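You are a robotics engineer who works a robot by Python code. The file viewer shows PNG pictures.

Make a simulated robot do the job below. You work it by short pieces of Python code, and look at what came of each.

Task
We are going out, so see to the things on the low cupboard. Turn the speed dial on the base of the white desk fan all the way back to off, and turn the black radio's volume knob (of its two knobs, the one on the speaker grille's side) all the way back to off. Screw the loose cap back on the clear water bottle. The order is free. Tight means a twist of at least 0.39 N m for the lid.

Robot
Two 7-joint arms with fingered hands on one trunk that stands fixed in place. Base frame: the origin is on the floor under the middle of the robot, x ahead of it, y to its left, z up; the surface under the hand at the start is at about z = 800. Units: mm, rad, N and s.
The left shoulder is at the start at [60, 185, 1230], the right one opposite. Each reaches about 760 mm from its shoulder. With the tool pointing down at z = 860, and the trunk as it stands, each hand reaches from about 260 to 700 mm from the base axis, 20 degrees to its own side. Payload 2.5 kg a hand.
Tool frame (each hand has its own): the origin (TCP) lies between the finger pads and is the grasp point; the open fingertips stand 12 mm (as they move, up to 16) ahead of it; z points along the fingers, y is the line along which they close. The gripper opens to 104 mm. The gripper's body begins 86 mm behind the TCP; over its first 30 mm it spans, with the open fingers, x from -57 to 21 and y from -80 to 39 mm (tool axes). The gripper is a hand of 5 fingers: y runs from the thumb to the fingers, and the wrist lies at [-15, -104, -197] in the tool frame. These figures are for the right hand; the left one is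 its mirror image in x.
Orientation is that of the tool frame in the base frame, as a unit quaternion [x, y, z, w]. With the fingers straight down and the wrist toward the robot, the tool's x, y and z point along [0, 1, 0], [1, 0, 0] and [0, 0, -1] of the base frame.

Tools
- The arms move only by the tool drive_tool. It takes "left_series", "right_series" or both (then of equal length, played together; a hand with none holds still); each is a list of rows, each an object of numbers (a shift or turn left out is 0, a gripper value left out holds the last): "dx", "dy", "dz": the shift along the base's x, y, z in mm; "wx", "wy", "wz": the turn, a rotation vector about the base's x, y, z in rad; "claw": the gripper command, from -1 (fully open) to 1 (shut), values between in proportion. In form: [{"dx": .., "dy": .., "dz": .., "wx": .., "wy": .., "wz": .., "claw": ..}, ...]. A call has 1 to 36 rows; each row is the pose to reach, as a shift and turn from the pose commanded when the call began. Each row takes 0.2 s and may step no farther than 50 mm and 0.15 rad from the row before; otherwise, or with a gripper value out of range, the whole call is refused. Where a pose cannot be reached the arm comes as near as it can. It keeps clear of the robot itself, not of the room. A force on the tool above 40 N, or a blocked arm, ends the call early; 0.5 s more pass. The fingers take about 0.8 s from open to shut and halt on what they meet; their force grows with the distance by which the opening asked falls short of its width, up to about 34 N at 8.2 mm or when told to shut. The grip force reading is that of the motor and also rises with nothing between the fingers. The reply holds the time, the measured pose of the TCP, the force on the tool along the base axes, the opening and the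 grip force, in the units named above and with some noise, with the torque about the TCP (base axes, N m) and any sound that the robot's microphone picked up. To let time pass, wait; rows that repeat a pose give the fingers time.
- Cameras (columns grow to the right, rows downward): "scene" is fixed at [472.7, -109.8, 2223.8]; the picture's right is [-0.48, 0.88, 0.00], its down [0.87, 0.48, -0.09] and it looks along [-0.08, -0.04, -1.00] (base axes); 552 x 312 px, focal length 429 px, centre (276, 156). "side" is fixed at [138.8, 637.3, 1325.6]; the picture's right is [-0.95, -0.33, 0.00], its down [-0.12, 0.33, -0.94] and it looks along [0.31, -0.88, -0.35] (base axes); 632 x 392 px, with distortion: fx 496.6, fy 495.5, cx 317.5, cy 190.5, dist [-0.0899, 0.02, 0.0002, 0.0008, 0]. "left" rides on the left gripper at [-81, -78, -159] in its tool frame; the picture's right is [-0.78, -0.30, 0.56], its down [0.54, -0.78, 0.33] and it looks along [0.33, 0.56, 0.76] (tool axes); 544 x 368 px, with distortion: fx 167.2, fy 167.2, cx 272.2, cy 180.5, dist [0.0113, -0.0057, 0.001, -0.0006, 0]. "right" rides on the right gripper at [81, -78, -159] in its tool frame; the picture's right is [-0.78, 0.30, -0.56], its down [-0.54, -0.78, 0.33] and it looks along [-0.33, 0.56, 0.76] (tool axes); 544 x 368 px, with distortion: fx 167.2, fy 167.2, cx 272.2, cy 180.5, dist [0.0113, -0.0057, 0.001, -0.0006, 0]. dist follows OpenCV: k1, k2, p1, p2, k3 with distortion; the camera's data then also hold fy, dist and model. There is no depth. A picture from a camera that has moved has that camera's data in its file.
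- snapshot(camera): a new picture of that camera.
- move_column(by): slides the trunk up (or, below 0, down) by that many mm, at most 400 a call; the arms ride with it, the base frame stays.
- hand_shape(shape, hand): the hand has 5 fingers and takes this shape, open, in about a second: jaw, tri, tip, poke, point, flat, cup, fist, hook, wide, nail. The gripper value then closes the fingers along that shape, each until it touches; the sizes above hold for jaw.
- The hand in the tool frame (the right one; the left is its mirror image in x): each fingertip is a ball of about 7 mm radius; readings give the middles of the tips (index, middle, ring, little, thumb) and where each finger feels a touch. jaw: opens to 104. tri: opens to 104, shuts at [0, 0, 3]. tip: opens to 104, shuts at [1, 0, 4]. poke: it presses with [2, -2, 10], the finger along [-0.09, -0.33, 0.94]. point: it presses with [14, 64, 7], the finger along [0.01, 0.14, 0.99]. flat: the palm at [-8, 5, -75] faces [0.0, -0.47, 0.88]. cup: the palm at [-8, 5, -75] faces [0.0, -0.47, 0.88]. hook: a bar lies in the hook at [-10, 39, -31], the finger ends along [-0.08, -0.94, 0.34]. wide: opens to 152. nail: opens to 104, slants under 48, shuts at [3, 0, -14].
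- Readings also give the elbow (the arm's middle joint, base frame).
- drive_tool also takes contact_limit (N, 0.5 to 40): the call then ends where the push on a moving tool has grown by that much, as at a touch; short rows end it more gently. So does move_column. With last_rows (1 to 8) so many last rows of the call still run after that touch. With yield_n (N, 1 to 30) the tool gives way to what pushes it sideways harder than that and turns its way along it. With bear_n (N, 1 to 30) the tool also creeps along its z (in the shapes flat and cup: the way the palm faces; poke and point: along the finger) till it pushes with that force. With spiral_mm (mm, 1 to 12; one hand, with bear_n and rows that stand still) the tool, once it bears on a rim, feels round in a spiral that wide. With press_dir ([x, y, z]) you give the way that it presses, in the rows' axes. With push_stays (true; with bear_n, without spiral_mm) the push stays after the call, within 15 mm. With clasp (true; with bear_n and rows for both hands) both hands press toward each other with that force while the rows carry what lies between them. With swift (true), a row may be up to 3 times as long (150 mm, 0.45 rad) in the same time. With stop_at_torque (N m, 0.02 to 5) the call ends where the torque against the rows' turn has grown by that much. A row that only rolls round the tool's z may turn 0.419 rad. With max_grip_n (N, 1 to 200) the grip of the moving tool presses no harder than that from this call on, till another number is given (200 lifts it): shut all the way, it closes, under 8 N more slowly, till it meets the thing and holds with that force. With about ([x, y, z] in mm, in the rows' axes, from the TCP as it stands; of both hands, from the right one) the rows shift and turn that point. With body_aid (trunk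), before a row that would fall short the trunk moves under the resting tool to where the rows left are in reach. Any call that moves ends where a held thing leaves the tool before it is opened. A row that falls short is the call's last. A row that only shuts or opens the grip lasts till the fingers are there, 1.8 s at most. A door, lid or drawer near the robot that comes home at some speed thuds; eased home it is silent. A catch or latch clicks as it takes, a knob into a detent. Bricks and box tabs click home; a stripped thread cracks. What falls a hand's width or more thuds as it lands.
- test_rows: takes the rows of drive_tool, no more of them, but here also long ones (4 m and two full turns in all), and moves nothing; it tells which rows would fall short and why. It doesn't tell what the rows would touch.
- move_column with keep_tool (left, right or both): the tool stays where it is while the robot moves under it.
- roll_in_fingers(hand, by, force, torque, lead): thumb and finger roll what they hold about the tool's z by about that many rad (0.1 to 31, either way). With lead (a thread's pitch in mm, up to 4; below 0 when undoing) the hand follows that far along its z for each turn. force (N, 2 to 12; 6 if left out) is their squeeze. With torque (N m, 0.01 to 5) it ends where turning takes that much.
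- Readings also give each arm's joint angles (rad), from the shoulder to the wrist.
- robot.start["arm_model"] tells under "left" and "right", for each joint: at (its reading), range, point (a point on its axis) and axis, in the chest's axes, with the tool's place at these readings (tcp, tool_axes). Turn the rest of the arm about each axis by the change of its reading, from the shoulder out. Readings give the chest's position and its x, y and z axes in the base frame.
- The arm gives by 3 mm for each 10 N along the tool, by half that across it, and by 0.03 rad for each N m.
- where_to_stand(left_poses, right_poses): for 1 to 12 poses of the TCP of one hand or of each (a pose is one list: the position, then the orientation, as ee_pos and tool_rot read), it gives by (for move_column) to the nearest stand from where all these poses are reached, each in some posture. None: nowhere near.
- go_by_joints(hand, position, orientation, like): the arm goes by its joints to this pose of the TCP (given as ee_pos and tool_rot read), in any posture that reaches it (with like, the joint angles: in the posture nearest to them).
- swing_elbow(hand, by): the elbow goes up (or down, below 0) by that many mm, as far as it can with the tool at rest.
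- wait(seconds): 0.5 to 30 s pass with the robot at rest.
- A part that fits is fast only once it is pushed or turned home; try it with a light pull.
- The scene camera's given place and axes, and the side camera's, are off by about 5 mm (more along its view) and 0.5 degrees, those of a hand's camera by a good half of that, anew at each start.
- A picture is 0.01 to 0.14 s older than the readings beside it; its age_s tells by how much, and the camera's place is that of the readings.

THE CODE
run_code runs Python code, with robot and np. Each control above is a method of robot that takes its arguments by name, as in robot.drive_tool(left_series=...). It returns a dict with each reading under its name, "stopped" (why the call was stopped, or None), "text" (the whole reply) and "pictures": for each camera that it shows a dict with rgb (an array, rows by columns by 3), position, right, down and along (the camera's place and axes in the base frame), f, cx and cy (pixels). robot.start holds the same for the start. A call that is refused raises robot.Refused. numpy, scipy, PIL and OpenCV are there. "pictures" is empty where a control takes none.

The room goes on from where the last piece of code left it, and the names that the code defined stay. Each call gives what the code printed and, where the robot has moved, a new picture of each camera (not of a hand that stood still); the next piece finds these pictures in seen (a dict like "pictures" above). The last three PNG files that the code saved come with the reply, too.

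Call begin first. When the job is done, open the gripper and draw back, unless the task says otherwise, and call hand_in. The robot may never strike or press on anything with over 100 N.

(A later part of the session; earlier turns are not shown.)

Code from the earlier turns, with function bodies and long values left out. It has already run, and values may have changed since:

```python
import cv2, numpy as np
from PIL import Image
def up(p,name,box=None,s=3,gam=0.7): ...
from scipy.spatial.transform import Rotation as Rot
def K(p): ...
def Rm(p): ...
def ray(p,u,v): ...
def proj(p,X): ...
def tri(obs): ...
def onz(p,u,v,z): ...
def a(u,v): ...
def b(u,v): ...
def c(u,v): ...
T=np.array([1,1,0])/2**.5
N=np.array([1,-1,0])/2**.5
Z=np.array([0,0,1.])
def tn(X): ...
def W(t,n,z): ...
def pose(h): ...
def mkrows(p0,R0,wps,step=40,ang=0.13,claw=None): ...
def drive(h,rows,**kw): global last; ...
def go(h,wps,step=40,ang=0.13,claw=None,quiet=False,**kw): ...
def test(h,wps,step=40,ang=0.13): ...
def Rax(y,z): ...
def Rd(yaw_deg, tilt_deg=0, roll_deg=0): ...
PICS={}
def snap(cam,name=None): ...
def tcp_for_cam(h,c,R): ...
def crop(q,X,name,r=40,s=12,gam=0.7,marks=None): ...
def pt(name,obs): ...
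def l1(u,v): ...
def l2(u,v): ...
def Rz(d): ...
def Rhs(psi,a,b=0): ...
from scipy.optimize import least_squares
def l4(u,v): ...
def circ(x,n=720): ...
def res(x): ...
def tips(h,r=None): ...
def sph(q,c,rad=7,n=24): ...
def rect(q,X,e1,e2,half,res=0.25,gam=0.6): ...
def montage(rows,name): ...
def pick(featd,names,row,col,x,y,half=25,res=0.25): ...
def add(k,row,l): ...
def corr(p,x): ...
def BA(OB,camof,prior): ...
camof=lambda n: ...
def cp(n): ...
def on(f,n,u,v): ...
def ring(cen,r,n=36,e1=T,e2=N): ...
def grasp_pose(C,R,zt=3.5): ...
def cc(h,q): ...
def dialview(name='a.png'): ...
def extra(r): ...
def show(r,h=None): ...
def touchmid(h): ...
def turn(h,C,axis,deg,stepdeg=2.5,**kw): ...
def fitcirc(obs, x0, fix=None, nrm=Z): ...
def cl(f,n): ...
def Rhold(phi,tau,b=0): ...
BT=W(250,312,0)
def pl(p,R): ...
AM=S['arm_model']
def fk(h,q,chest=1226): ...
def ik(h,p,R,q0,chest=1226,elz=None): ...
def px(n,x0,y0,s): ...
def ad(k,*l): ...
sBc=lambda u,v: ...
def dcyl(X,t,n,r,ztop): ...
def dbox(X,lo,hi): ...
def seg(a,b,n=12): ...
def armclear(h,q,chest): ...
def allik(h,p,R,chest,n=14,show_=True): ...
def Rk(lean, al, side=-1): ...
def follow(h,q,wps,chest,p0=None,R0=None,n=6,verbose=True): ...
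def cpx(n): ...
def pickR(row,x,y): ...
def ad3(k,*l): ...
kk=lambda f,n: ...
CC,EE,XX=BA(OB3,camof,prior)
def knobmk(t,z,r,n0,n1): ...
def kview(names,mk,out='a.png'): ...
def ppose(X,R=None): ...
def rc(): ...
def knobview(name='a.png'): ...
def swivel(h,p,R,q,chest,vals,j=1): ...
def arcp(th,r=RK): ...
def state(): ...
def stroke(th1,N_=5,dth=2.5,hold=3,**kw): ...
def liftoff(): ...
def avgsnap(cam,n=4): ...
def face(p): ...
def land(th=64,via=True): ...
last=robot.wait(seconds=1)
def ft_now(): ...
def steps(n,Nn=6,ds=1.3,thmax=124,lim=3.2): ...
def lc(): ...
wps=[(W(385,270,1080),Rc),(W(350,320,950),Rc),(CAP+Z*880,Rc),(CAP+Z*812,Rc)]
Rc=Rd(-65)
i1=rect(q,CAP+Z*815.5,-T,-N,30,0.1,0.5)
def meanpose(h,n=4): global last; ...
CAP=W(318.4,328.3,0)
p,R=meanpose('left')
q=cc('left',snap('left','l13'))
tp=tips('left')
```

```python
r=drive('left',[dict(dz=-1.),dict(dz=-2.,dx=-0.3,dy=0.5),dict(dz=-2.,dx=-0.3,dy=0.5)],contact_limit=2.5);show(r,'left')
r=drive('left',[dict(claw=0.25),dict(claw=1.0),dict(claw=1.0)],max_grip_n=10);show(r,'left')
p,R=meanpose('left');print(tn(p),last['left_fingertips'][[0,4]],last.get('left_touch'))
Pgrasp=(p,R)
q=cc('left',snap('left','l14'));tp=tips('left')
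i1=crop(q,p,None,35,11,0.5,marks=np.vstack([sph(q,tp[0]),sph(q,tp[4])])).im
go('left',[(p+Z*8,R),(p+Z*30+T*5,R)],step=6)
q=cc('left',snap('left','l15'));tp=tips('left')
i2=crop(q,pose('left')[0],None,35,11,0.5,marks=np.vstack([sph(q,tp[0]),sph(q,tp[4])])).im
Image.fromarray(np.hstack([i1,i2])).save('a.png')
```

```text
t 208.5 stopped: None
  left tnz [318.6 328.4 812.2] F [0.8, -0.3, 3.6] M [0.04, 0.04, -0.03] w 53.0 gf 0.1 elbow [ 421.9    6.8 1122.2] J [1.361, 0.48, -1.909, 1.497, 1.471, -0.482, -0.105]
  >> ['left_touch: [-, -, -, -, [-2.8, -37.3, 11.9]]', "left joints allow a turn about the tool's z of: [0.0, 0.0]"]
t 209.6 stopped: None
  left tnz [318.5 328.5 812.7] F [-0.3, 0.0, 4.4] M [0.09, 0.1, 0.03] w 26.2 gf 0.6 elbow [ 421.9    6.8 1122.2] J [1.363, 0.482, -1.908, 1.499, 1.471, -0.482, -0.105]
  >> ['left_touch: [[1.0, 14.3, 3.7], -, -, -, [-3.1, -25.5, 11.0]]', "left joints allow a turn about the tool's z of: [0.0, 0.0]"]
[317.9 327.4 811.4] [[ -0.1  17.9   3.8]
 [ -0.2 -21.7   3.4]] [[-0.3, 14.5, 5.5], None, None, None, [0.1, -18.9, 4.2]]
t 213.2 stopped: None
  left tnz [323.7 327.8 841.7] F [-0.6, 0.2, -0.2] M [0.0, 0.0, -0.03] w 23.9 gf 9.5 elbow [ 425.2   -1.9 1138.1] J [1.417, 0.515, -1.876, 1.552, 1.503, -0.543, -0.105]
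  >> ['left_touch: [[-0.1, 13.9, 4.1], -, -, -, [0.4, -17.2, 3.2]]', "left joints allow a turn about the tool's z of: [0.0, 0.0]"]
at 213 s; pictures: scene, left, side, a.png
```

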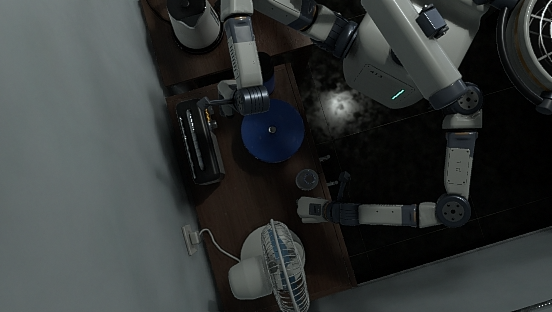

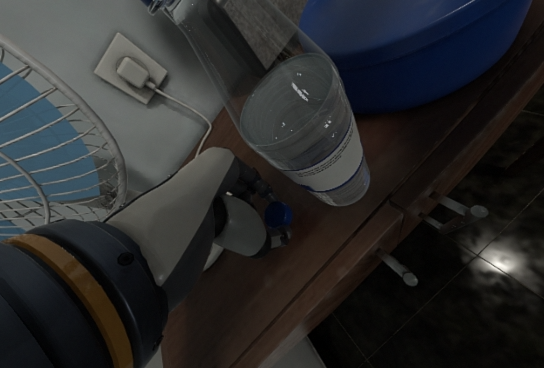

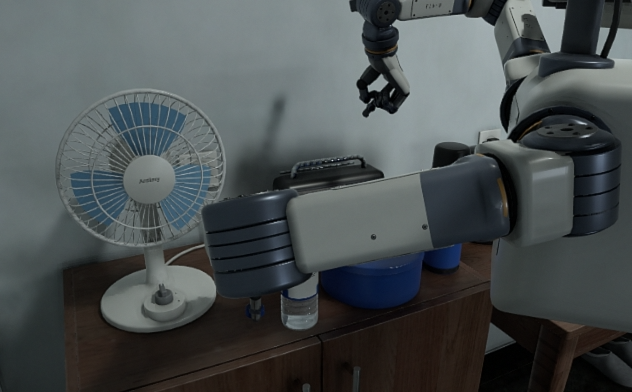

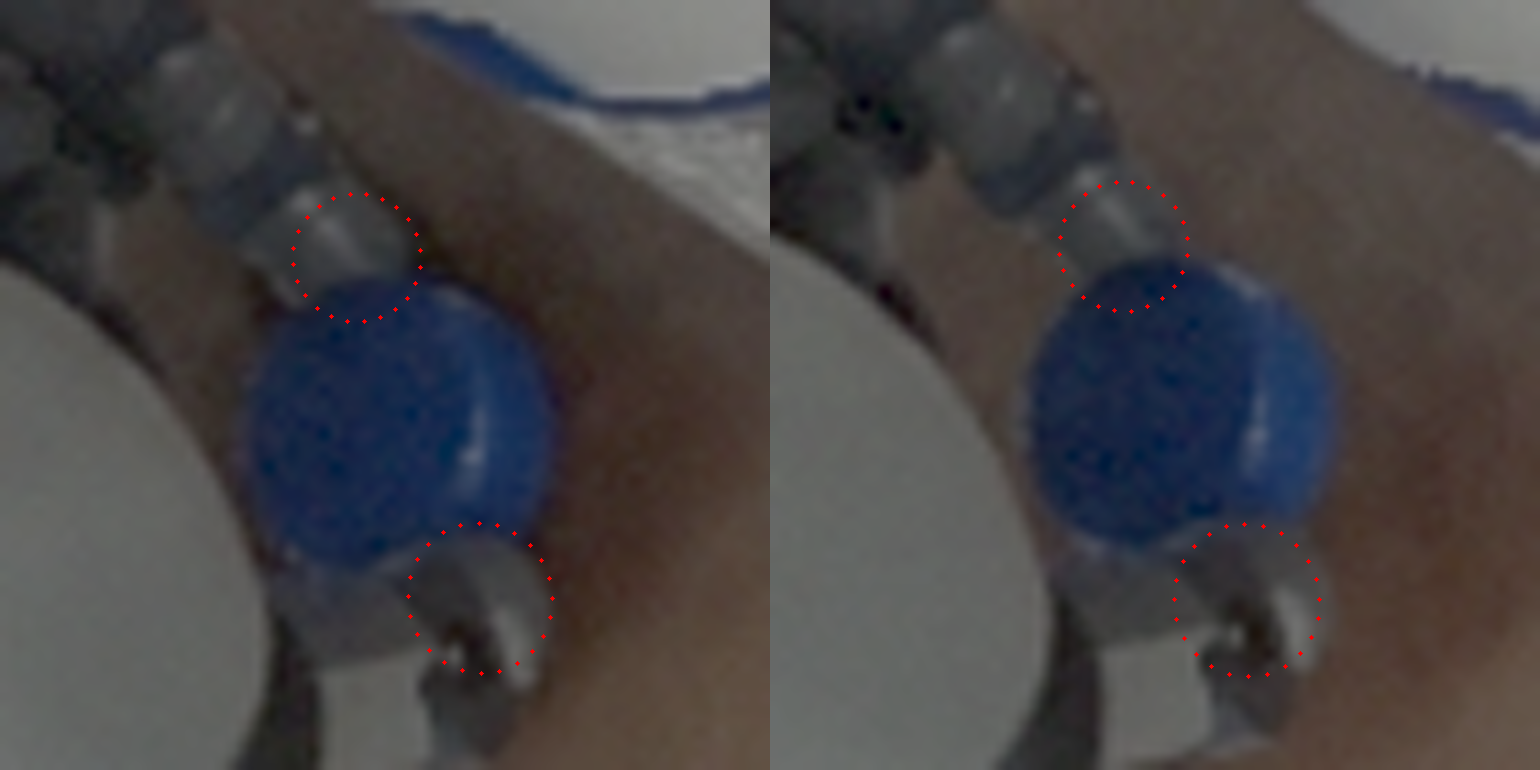

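```python
go('left',[(W(345,325,920),Rc),(W(400,270,1050),Rc)],step=25);lc()
last=robot.move_column(by=260);show(last);print(last['chest position'])
ch=last['chest position'][2]
Rh=Rhold(52,35);Ph=BT+Z*916-Rh.apply([0,0,2])
Ppre=Ph-Rh.apply([0,0,70])
np.set_printoptions(precision=2,suppress=True)
qh,e,pts=ik('right',Ppre,Rh,np.array([-0.4,0.2,-0.35,2.24,-0.2,-0.75,1.4]),1226);print(qh,e,pts[3],armclear('right',qh,1226))
qg,e,pts=ik('right',Ph,Rh,qh,1226);print(qg,e,pts[3],armclear('right',qg,1226))
Pup=Ph+Z*(ch-1226)+W(-20,10,10)
qu,e,pts=ik('right',Pup,Rh,qg,ch);print(qu,e,pts[3])
q0=np.array(last['right_joint angles'])
for s_ in np.linspace(0,1,11):
    q_=q0+(qu-q0)*s_;a_,b_,pts=fk('right',q_,ch);print(round(s_,1),tn(a_).round(),'wr',tn(pts[5]).round(),'el',tn(pts[3]).round(),armclear('right',q_,ch))
print(robot.where_to_stand(right_poses=[pl(Ppre,Rh),pl(Ph,Rh)],left_poses=[pl(BT+Z*1040,Rd(-65)),pl(BT+Z*1010,Rd(-65))])['text'])
np.set_printoptions(precision=1,suppress=True)
```

```text
t 215.8 stopped: None
  left tnz [ 399.6  270.  1049.3] F [0.4, -0.4, -0.3] M [0.0, 0.04, 0.03] w 23.8 gf 10.5 elbow [ 441.8  -79.9 1224.7] J [1.812, 0.824, -1.665, 1.646, 1.963, -1.033, -0.365]
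  >> ['left_touch: [[0.4, 13.9, 4.0], -, -, -, [0.7, -16.8, 3.1]]', "left joints allow a turn about the tool's z of: [1.396, -3.491]"]
  clear {} chest 1180.5
t 219.5 stopped: None
  left tnz [ 399.6  268.5 1308.1] F [-0.9, -0.3, -0.4] M [0.01, 0.02, 0.0] w 23.0 gf 9.7 elbow [ 441.4  -81.6 1484.7] J [1.803, 0.826, -1.656, 1.648, 1.955, -1.035, -0.363]
  right tnz [  19.5  489.  1370.8] F [0.3, 0.6, -0.4] M [-0.03, -0.01, 0.01] w 0.0 gf 0.1 elbow [-199.2  371.4 1589.1] J [-0.255, 2.173, 0.52, 2.063, -1.274, 1.761, 0.072]
  >> ['left_touch: [[-0.6, 13.9, 4.0], -, -, -, [-0.3, -17.6, 2.8]]']
[0.7, 0.1, 1441.1]
[-0.63 -0.35  0.    2.49  0.26 -0.85  0.57] 0.021891265317440275 [ -72.97  -93.23 1008.78] {'pot': ('wrist', 74)}
[-0.53 -0.38 -0.11  2.25  0.06 -0.69  0.66] 5.363344176972219e-07 [ -48.8   -82.46 1000.32] {'pot': ('wrist', 37), 'bottle': ('wrist', 42)}
[-0.54 -0.32 -0.07  2.32  0.13 -0.75  0.67] 1.402960625669277e-07 [ -53.7   -97.67 1211.47]
0.0 [  19.  488. 1372.] wr [  56.  407. 1577.] el [-201.  367. 1593.] {}
0.1 [  59.  449. 1312.] wr [  22.  438. 1532.] el [-233.  382. 1534.] {}
0.2 [ 107.  410. 1291.] wr [  -7.  455. 1478.] el [-258.  383. 1469.] {}
0.3 [ 148.  390. 1300.] wr [ -28.  456. 1421.] el [-273.  368. 1404.] {}
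0.4 [ 173.  397. 1318.] wr [ -41.  443. 1365.] el [-279.  338. 1342.] {}
0.5 [ 180.  424. 1323.] wr [ -44.  417. 1315.] el [-273.  297. 1287.] {}
0.6 [ 173.  453. 1302.] wr [ -38.  382. 1274.] el [-258.  246. 1243.] {}
0.7 [ 165.  464. 1255.] wr [ -23.  343. 1246.] el [-232.  190. 1212.] {}
0.8 [ 168.  444. 1197.] wr [  -3.  304. 1232.] el [-197.  133. 1196.] {}
0.9 [ 189.  392. 1153.] wr [  21.  268. 1232.] el [-155.   78. 1196.] {}
1.0 [ 228.  322. 1142.] wr [  47.  239. 1243.] el [-107.   31. 1211.] {}
by: -100.0
at 219 s; pictures: scene, right, left, side
```

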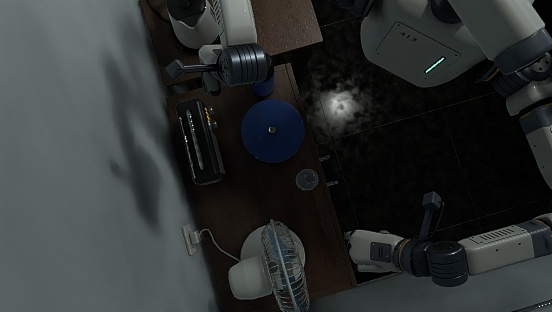

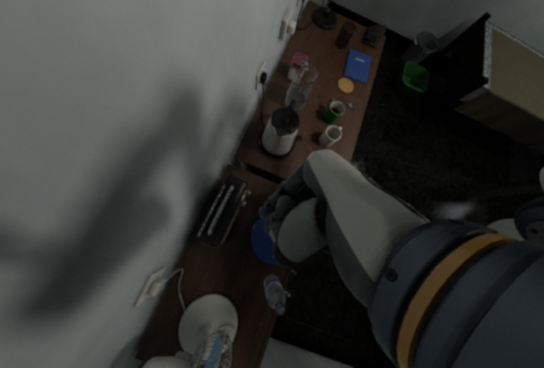

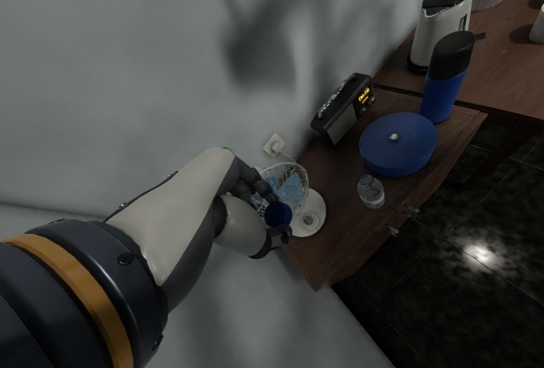

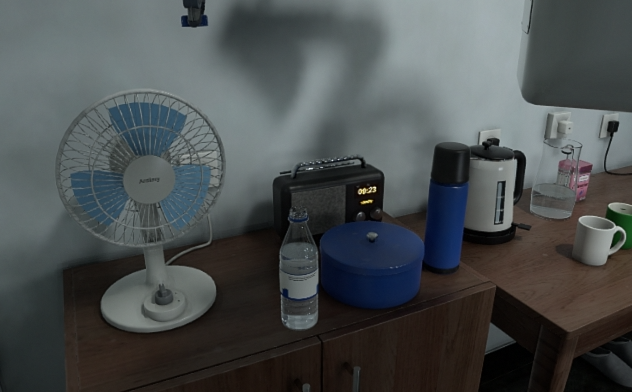

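```python
np.set_printoptions(precision=2,suppress=True)
def ikj(h,p,R,q,chest,j,v):
    rg=np.array(AM[h]['range'])
    def res(x):
        a_,b_,pts=fk(h,x,chest)
        return list((a_-p)/100)+list((b_*R.inv()).as_rotvec()*2)+[(x[j]-v)*0.1]
    s=least_squares(res,np.clip(q,rg[:,0]+.03,rg[:,1]-.03),bounds=(rg[:,0]+.02,rg[:,1]-.02));return s.x
qs=np.array([-0.4,0.2,-0.35,2.0,-0.2,-0.6,1.4])
for nm,P_ in (('grasp',Ph),('pre',Ppre)):
    print(nm);swivel('right',P_,Rh,qs,1320,[0.1,0.3,0.5,0.7])
Pup=Ppre+Z*(ch-1320)+Z*15
qu=ikj('right',Pup,Rh,qs,ch,1,0.3);print(qu,tn(Pup))
for s_ in np.linspace(0,1,11):
    q_=q0+(qu-q0)*s_;a_,b_,pts=fk('right',q_,ch);print(round(s_,1),tn(a_).round(),'wr',tn(pts[5]).round(),'el',tn(pts[3]).round(),armclear('right',q_,ch))
np.set_printoptions(precision=1,suppress=True)
```

```text
grasp
   [-0.41  0.1  -0.34  1.88 -0.49 -0.41  1.67] 0.000 [-167.  124. 1066.] {'pot': ('wrist', 37), 'bottle': ('wrist', 42)}
   [-0.32  0.3  -0.53  1.88 -0.7  -0.54  2.08] 0.000 [-184.  177. 1067.] {'flask': ('fore', 79), 'pot': ('wrist', 37), 'bottle': ('wrist', 42)}
   [-0.15  0.5  -0.79  1.88 -0.78 -0.72  2.41] 0.000 [-187.  240. 1077.] {'flask': ('fore', 41), 'pot': ('wrist', 37), 'bottle': ('wrist', 42)}
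   [ 0.29  0.7  -1.36  1.88 -0.75 -1.02  2.81] 0.000 [-154.  333. 1111.] {'flask': ('fore', -14), 'pot': ('wrist', 37), 'bottle': ('wrist', 42)}
pre
   [-0.62  0.1  -0.16  2.15 -0.06 -0.43  1.23] 0.000 [-204.   91. 1090.] {'pot': ('wrist', 76)}
   [-0.57  0.3  -0.29  2.15 -0.38 -0.48  1.7 ] 0.000 [-229.  138. 1092.] {'flask': ('fore', 73), 'pot': ('wrist', 76)}
   [-0.49  0.5  -0.45  2.15 -0.61 -0.59  2.09] 0.000 [-244.  190. 1099.] {'flask': ('fore', 59), 'pot': ('wrist', 76)}
   [-0.34  0.7  -0.67  2.15 -0.73 -0.74  2.4 ] 0.000 [-245.  249. 1113.] {'flask': ('fore', 38), 'pot': ('wrist', 76)}
[-0.58  0.3  -0.28  2.21 -0.34 -0.53  1.65] [ 191.46  319.19 1093.4 ]
0.0 [  19.  488. 1372.] wr [  56.  407. 1577.] el [-201.  367. 1593.] {}
0.1 [  46.  466. 1312.] wr [  29.  437. 1534.] el [-225.  381. 1548.] {}
0.2 [  77.  438. 1272.] wr [   5.  455. 1483.] el [-246.  386. 1500.] {}
0.3 [ 110.  413. 1249.] wr [ -15.  460. 1429.] el [-262.  381. 1450.] {}
0.4 [ 138.  398. 1237.] wr [ -30.  453. 1374.] el [-274.  366. 1401.] {}
0.5 [ 160.  392. 1228.] wr [ -39.  433. 1322.] el [-281.  342. 1354.] {}
0.6 [ 173.  392. 1215.] wr [ -42.  403. 1277.] el [-283.  311. 1312.] {}
0.7 [ 180.  392. 1193.] wr [ -38.  366. 1239.] el [-278.  272. 1276.] {}
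0.8 [ 182.  383. 1162.] wr [ -27.  323. 1213.] el [-268.  229. 1247.] {}
0.9 [ 185.  360. 1126.] wr [ -11.  279. 1198.] el [-252.  183. 1226.] {}
1.0 [ 191.  319. 1093.] wr [  10.  236. 1194.] el [-230.  137. 1214.] {}
at 219 s; pictures: none, as the robot has not moved
```

```python
last=robot.move_column(by=50);ch=last['chest position'][2]
last=robot.hand_shape(shape='tri',hand='right')
Pup=W(205,325,1170)
qu=ikj('right',Pup,Rh,qs,ch,1,0.3);print(qu.round(2),ch)
r=robot.go_by_joints(hand='right',position=[float(x) for x in Pup],orientation=[float(x) for x in Rh.as_quat()],like=[float(x) for x in qu]);last=r;show(r);rc()
print(last['right_fingertips'])
```

```text
[-0.5  0.3 -0.3  2.3 -0.3 -0.7  1.6] 1489.1
t 225.8 stopped: None
  left tnz [ 400.4  269.2 1359.1] F [0.4, -0.8, -0.7] M [-0.03, 0.01, 0.01] w 22.8 gf 10.1 elbow [ 441.   -83.8 1537.6] J [1.803, 0.826, -1.66, 1.648, 1.955, -1.031, -0.363]
  right tnz [ 205.3  324.2 1171. ] F [-0.1, 0.0, -0.3] M [-0.02, 0.01, -0.02] w 97.2 gf 0.1 elbow [-217.4  142.9 1255.1] J [-0.517, 0.288, -0.293, 2.283, -0.274, -0.653, 1.585]
  >> ['left_touch: [[0.1, 13.4, 3.7], -, -, -, [-0.2, -17.9, 3.3]]']
  clear {} chest 1490.9
[[8.7, 57.5, 2.9], [-9.0, 58.7, 4.0], [-25.5, -7.1, -54.6], [-36.4, -9.3, -62.1], [0.6, -59.1, 1.4]]
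at 226 s; pictures: scene, right, left, side
```

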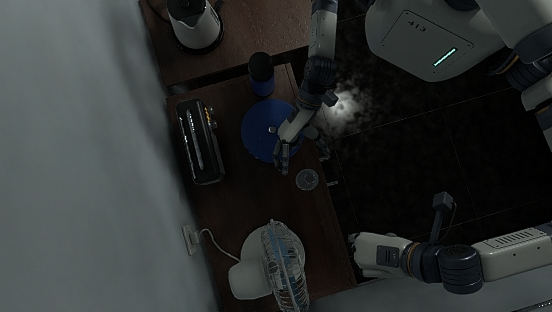

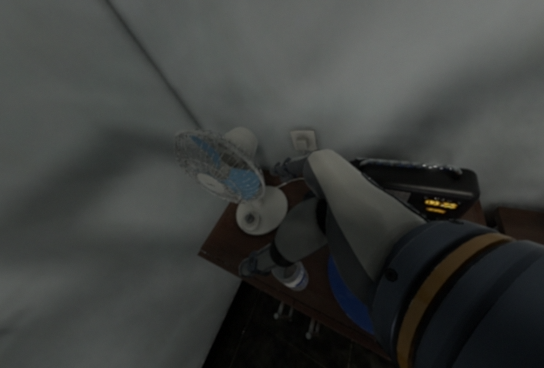

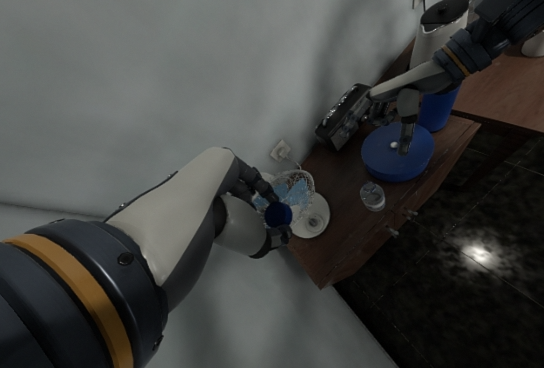

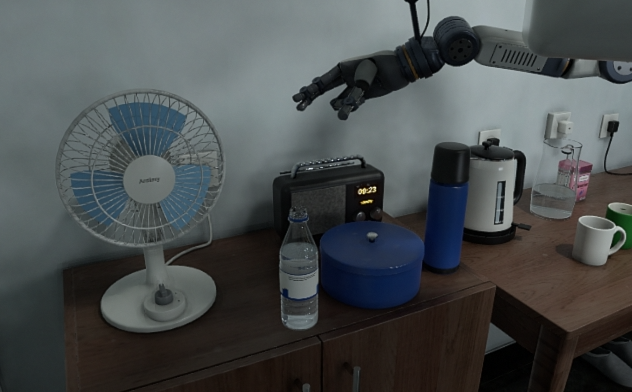

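```python
go('right',[(Ppre+Z*170,Rh)],step=20,claw=-1);rc()
last=robot.move_column(by=-90);rc()
last=robot.move_column(by=-75,contact_limit=4);show(last);rc()
q=cc('right',snap('right','r9'))
mkB=np.vstack([ring(BT+Z*801,31),ring(BT+Z*944,31),ring(BT+Z*1016,13)])
crop(q,BT+Z*920,'a.png',130,4,0.5,marks=mkB);
```

```text
t 228.9 stopped: None
  right tnz [ 190.8  321.2 1126.4] F [-0.2, 0.0, -0.1] M [0.0, 0.02, 0.02] w 97.2 gf 0.0 elbow [-226.1  129.3 1258.2] J [-0.585, 0.26, -0.253, 2.143, -0.312, -0.454, 1.609]
  >> ['left_touch: [[-0.2, 12.4, 3.4], -, -, -, [-1.6, -18.5, 3.2]]', "right joints allow a turn about the tool's z of: [0.698, -5.236]"]
  clear {} chest 1490.9
  clear {} chest 1401.8
t 235.7 stopped: None
  left tnz [ 399.7  269.3 1194.4] F [-0.9, -0.1, -0.4] M [-0.03, -0.03, 0.02] w 24.5 gf 4.7 elbow [ 439.3  -83.2 1367.6] J [1.798, 0.826, -1.656, 1.648, 1.951, -1.031, -0.363]
  right tnz [191.1 320.2 961.3] F [-0.6, 0.2, -0.3] M [0.0, -0.03, -0.01] w 97.2 gf 0.0 elbow [-223.8  129.5 1096.1] J [-0.583, 0.264, -0.257, 2.14, -0.321, -0.452, 1.62]
  >> ['left_touch: [[0.8, 14.3, 3.9], -, -, -, [0.3, -16.9, 3.2]]']
  clear {'flask': ('fore', 74)} chest 1328.3
at 236 s; pictures: scene, right, left, side, a.png
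```

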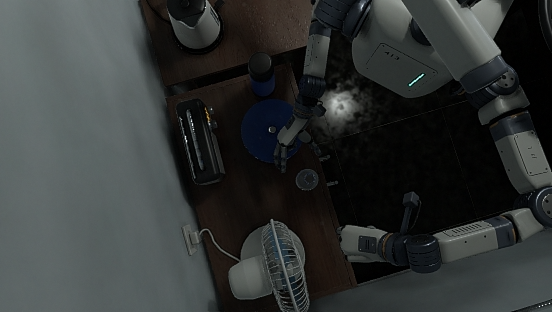

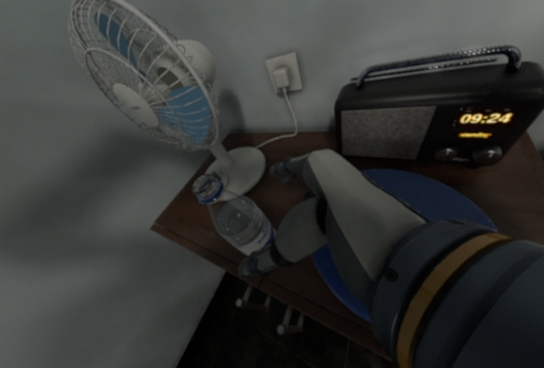

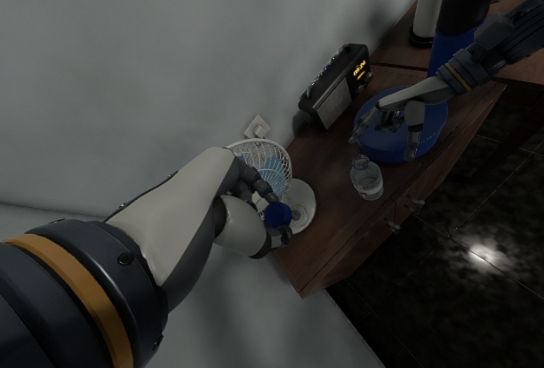

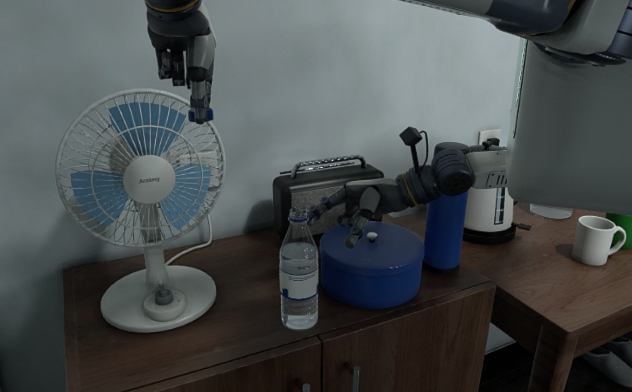

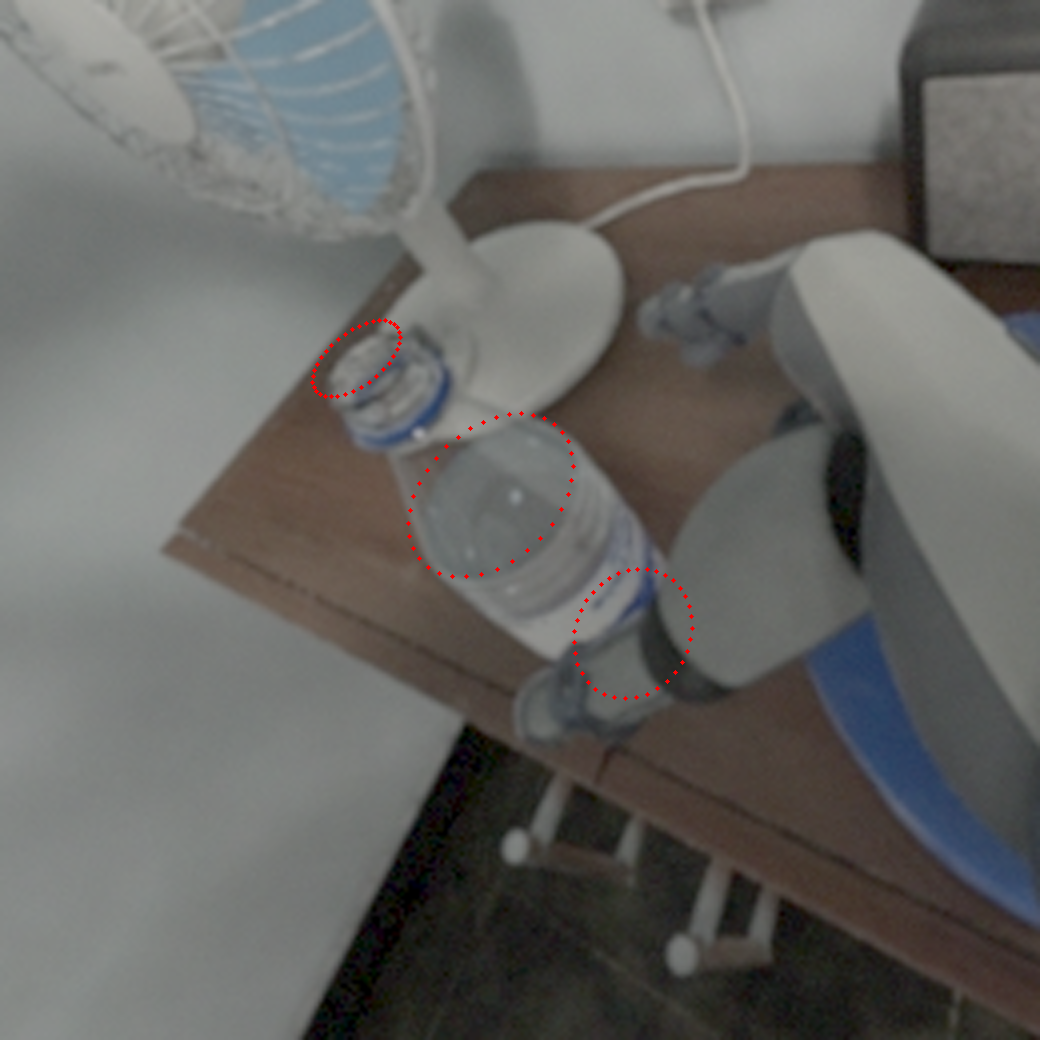

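```python
PICS['r9']=avgsnap('right',6);PICS['s5_side']=avgsnap('side',6);PICS['s5_scene']=avgsnap('scene',6)
def cpx(n):
    if n.endswith('_side'): return corr(PICS[n],CC['side']+EE['s_side'])
    if n.endswith('_scene'): return corr(PICS[n],CC['scene']+EE['s_scene'])
    return corr(PICS[n],CC[camof(n)]+EE.get(n,0))
def neckview(names,cen,zs,out='a.png',size=32):
    mk=np.vstack([ring(cen+Z*z,r_,30) for z,r_ in zs]);ims=[]
    for n in names:
        q=cpx(n);u=proj(q,[cen+Z*1003,cen+Z*1003+size*q['right'],cen+Z*1003+size*q['down']]);rr=int(max(np.linalg.norm(u[1]-u[0]),np.linalg.norm(u[2]-u[0])))
        im=crop(q,cen+Z*1003,None,rr,max(2,int(np.ceil(270/rr))),0.5,marks=mk).im
        ims.append(cv2.resize(im,(540,540),interpolation=cv2.INTER_AREA))
    while len(ims)%3: ims.append(ims[0]*0)
    Image.fromarray(np.vstack([np.hstack(ims[i:i+3]) for i in range(0,len(ims),3)])).save(out)
BT=W(249.5,312.3,0)
neckview(['r9','r1','l10','l11','l1','l12','s5_side','s5_scene','l6'],BT,[(1012,12.7),(996,15.7)])
Image.fromarray(rect(cpx('r9'),W(-28,540,885),-T,-Z,55,0.12,0.55)).save('b.png')
print(last['left_grasp_force'])
```

```text
4.7
at 239 s; pictures: a.png, b.png
```

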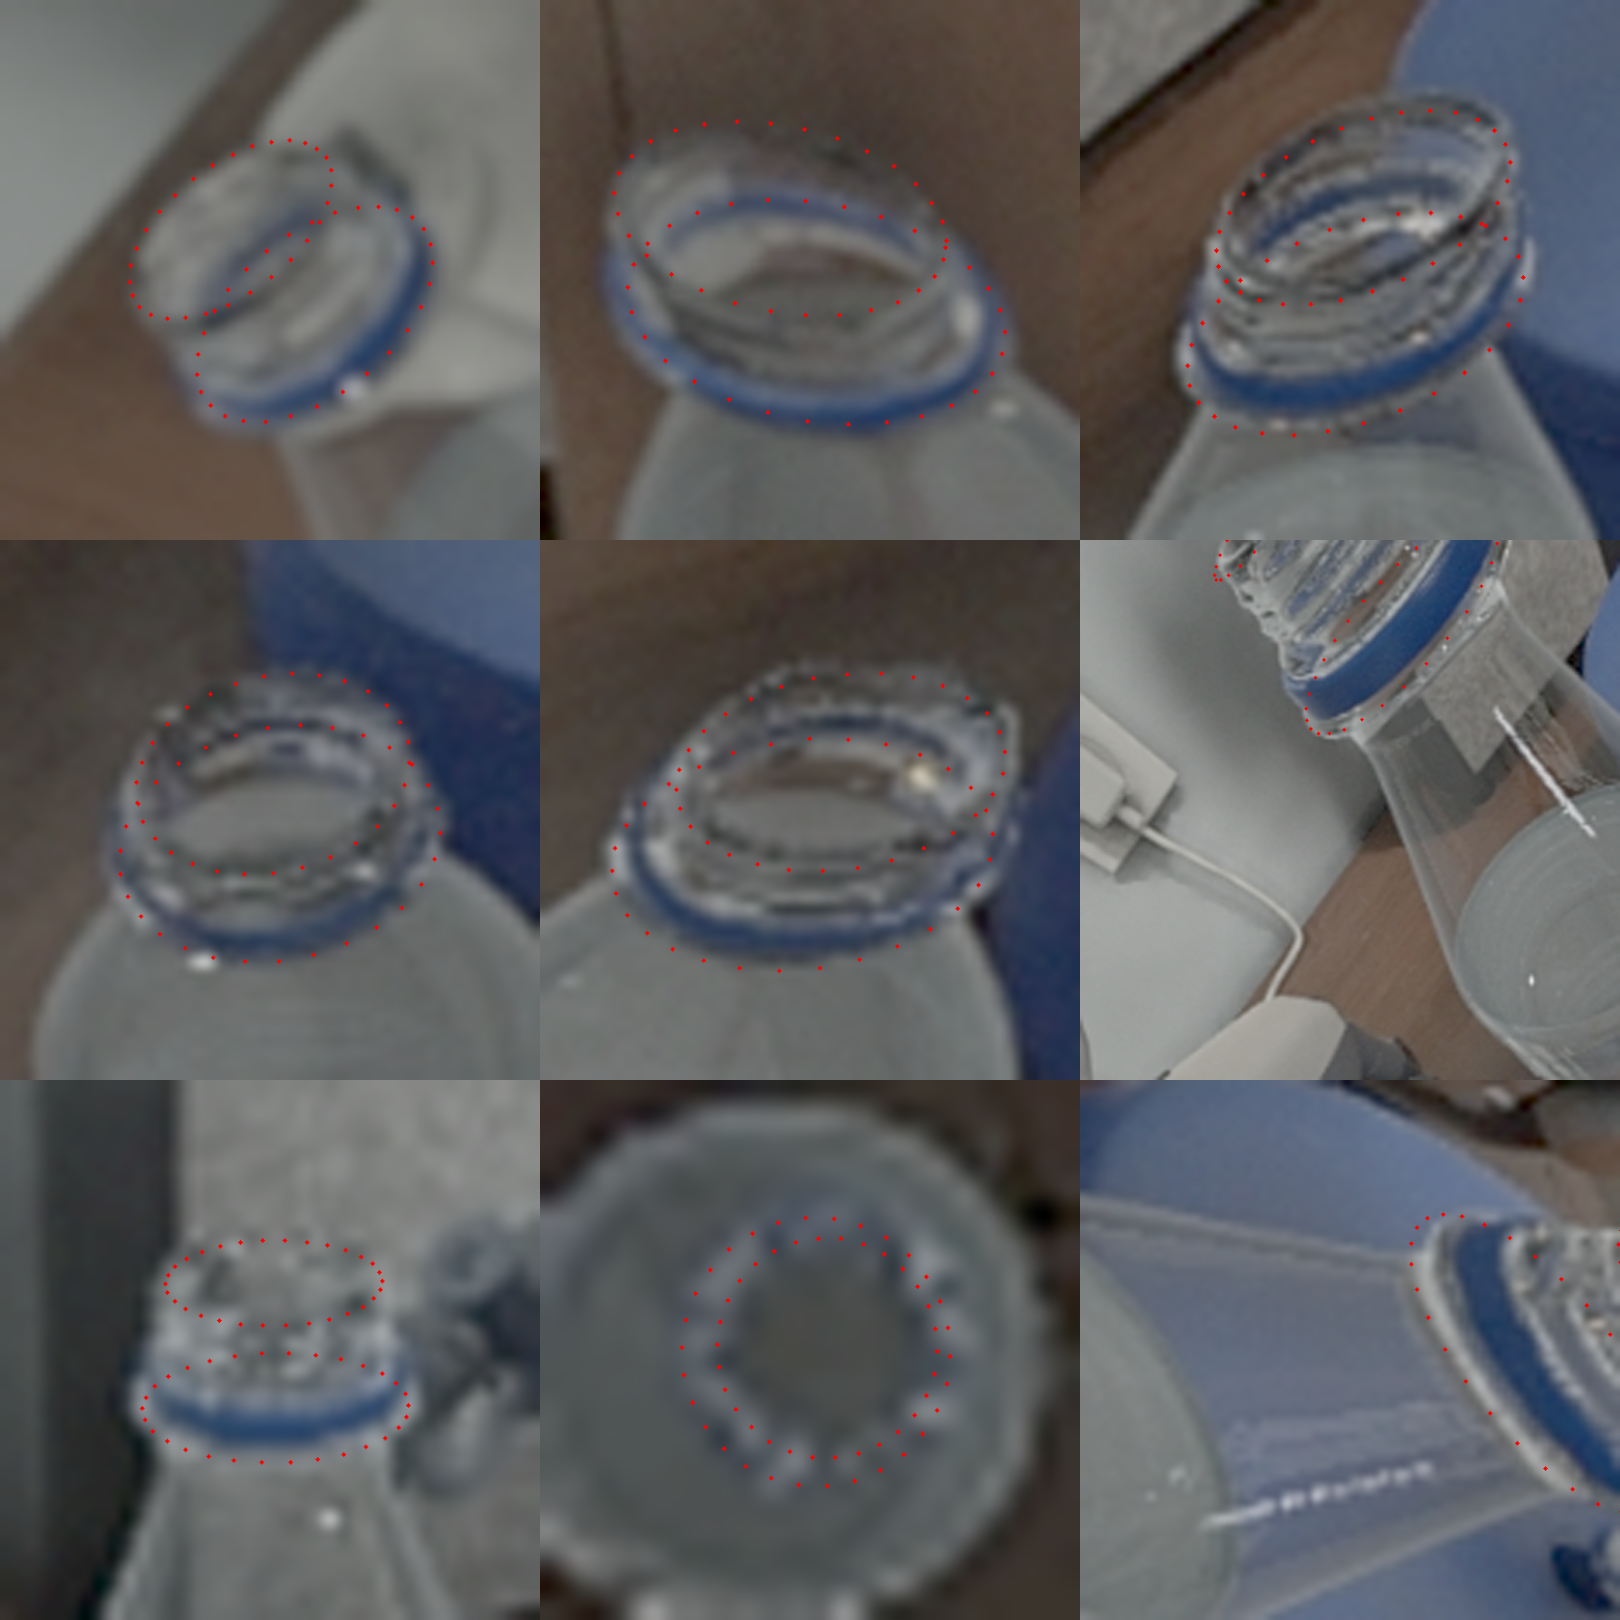

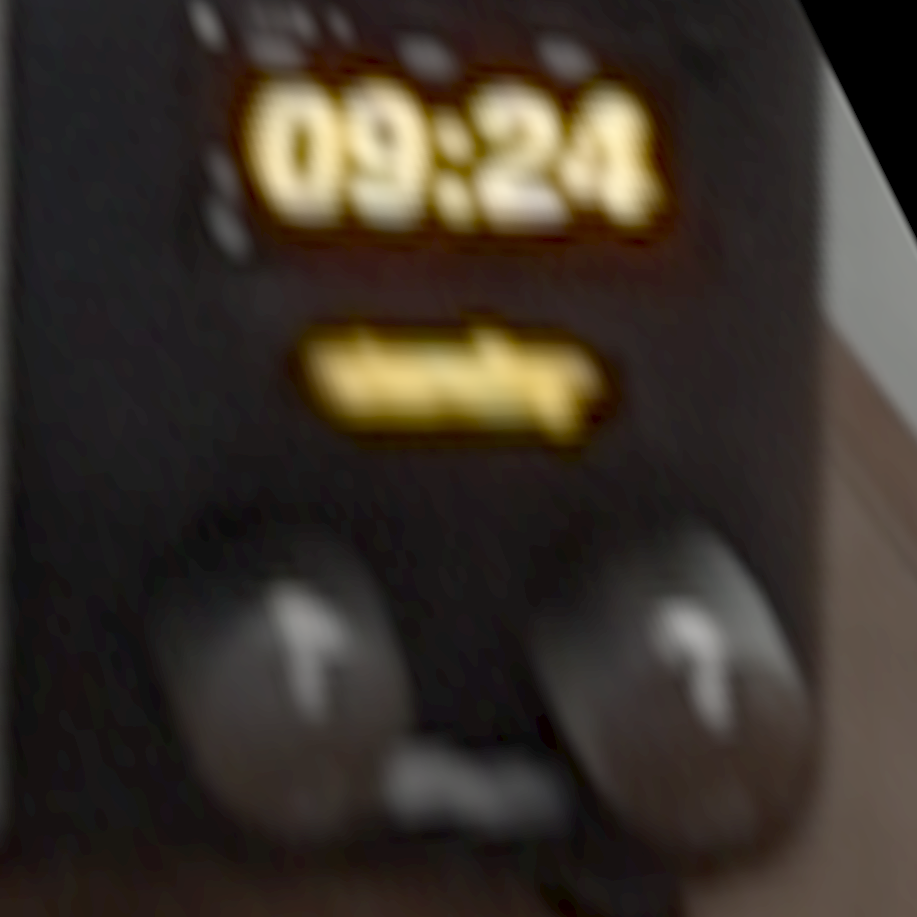

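```python
Ph=BT+Z*916-Rh.apply([0,0,3])
go('right',[(Ph-Rh.apply([0,0,25]),Rh)],step=8,contact_limit=2.5);rc()
if not last['stopped']:
    meanpose('right',2)
    go('right',[(Ph,Rh)],step=4,contact_limit=2.2);rc()
meanpose('right',3);print([tn(x-BT) for x in tips('right')],last.get('right_touch'),last['left_grasp_force'])
PICS['r10']=avgsnap('right',3);PICS['s6_side']=avgsnap('side',3)
crop(cpx('s6_side'),BT+Z*920,'a.png',90,6,0.5,marks=np.vstack([ring(BT+Z*801,31),ring(BT+Z*1012,12.7)]));
```

```text
t 243.5 stopped: None
  right tnz [225.8 315.2 931.2] F [0.8, 0.5, 1.0] M [0.02, 0.03, 0.0] w 97.2 gf 0.1 elbow [-185.9  118.  1079.8] J [-0.48, 0.134, -0.295, 1.958, -0.393, -0.396, 1.593]
  >> ['left_touch: [[1.0, 13.6, 3.4], -, -, -, [-0.4, -16.8, 3.1]]', "right joints allow a turn about the tool's z of: [0.349, -5.236]"]
  clear {'pot': ('wrist', 51), 'bottle': ('wrist', 66)} chest 1328.3
t 246.5 stopped: None
  right tnz [247.9 312.  918.4] F [0.4, 0.0, -0.4] M [0.02, -0.04, 0.03] w 97.2 gf 0.0 elbow [-160.5  114.8 1074.4] J [-0.424, 0.054, -0.3, 1.855, -0.442, -0.365, 1.578]
  >> ['left_touch: [[1.7, 14.2, 3.6], -, -, -, [-0.4, -16.5, 2.9]]', "right joints allow a turn about the tool's z of: [0.175, -5.236]"]
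  clear {'pot': ('wrist', 38), 'bottle': ('wrist', 43)} chest 1328.3
[array([ 12.5,  56.1, 924.5]), array([  3.5,  58.5, 909.4]), array([-61.6,   0.1, 929.1]), array([-74.2,  -0.5, 924.5]), array([ -7.6, -58.9, 917.8])] None 3.9
at 249 s; pictures: scene, right, side, a.png
```

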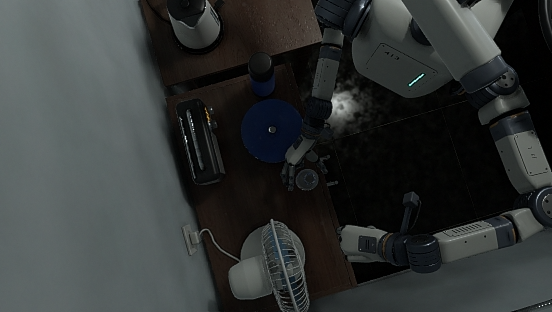

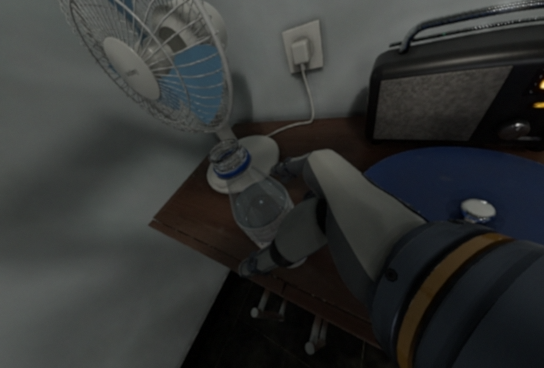

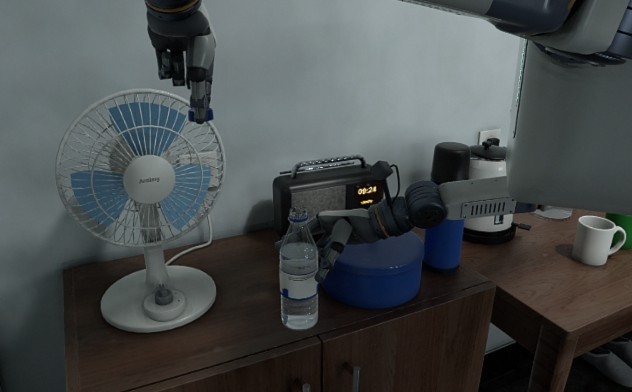

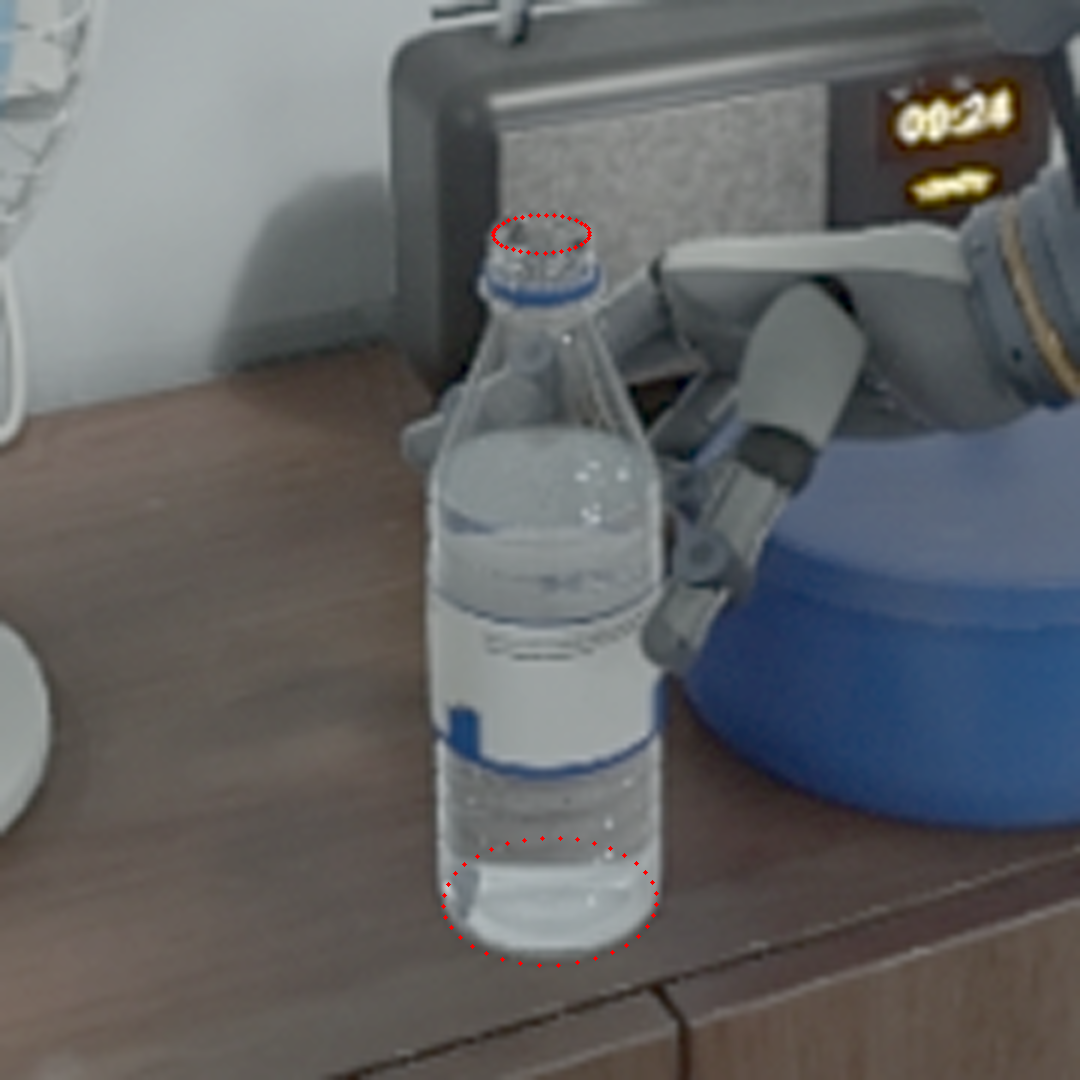

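```python
r=drive('right',[dict(claw=-0.45)]*2);show(r,'right')
r=drive('right',[dict(claw=1.0)]*4,max_grip_n=6);show(r,'right')
last=robot.wait(seconds=1.5);show(last)
print(last['right_fingertips'],last.get('right_touch'))
PICS['s6_side']=avgsnap('side',3)
crop(cpx('s6_side'),BT+Z*920,'a.png',90,6,0.5,marks=np.vstack([ring(BT+Z*801,31),ring(BT+Z*1012,12.7)]));
```

```text
t 252.1 stopped: None
  right tnz [247.6 312.3 918.6] F [0.1, -0.8, 0.2] M [-0.01, 0.0, -0.05] w 76.0 gf 0.1 elbow [-160.5  114.8 1074.4] J [-0.424, 0.056, -0.3, 1.857, -0.442, -0.365, 1.578]
  >> ['left_touch: [[0.9, 14.1, 4.1], -, -, -, [-0.5, -16.9, 2.6]]', "right joints allow a turn about the tool's z of: [0.175, -5.236]"]
t 254.4 stopped: None
  right tnz [247.9 312.4 918.4] F [0.3, 0.7, -0.4] M [-0.03, 0.02, -0.03] w 57.7 gf 6.3 elbow [-160.5  114.8 1074.4] J [-0.424, 0.054, -0.298, 1.855, -0.442, -0.363, 1.578]
  >> ['left_touch: [[1.0, 13.7, 4.0], -, -, -, [-0.4, -16.9, 2.8]]', 'right_touch: [[9.5, 30.9, 4.7], [-9.1, 29.6, 4.5], -, -, [-0.1, -30.3, 3.2]]', "right joints allow a turn about the tool's z of: [0.175, -5.236]"]
t 255.9 stopped: None
  left tnz [ 399.7  269.3 1194. ] F [0.7, 0.4, 0.5] M [0.01, 0.02, 0.0] w 24.9 gf 4.6 elbow [ 439.3  -83.2 1367.6] J [1.796, 0.826, -1.656, 1.648, 1.951, -1.031, -0.363]
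  right tnz [247.8 312.3 918.4] F [1.1, 0.4, -0.4] M [0.02, 0.0, 0.0] w 57.4 gf 5.7 elbow [-160.5  114.8 1074.4] J [-0.424, 0.054, -0.298, 1.855, -0.442, -0.363, 1.578]
  >> ['left_touch: [[1.6, 14.1, 4.6], -, -, -, [0.3, -17.1, 2.7]]', 'right_touch: [[9.8, 31.1, 5.0], [-8.9, 29.7, 3.6], -, -, [-0.3, -30.1, 2.8]]']
[[8.8, 36.1, 3.8], [-9.2, 35.9, 4.1], [-25.5, -4.1, -65.3], [-36.9, -6.3, -70.1], [-0.5, -35.4, 2.9]] [[9.8, 31.1, 5.0], [-8.9, 29.7, 3.6], None, None, [-0.3, -30.1, 2.8]]
at 256 s; pictures: scene, right, side, a.png
```

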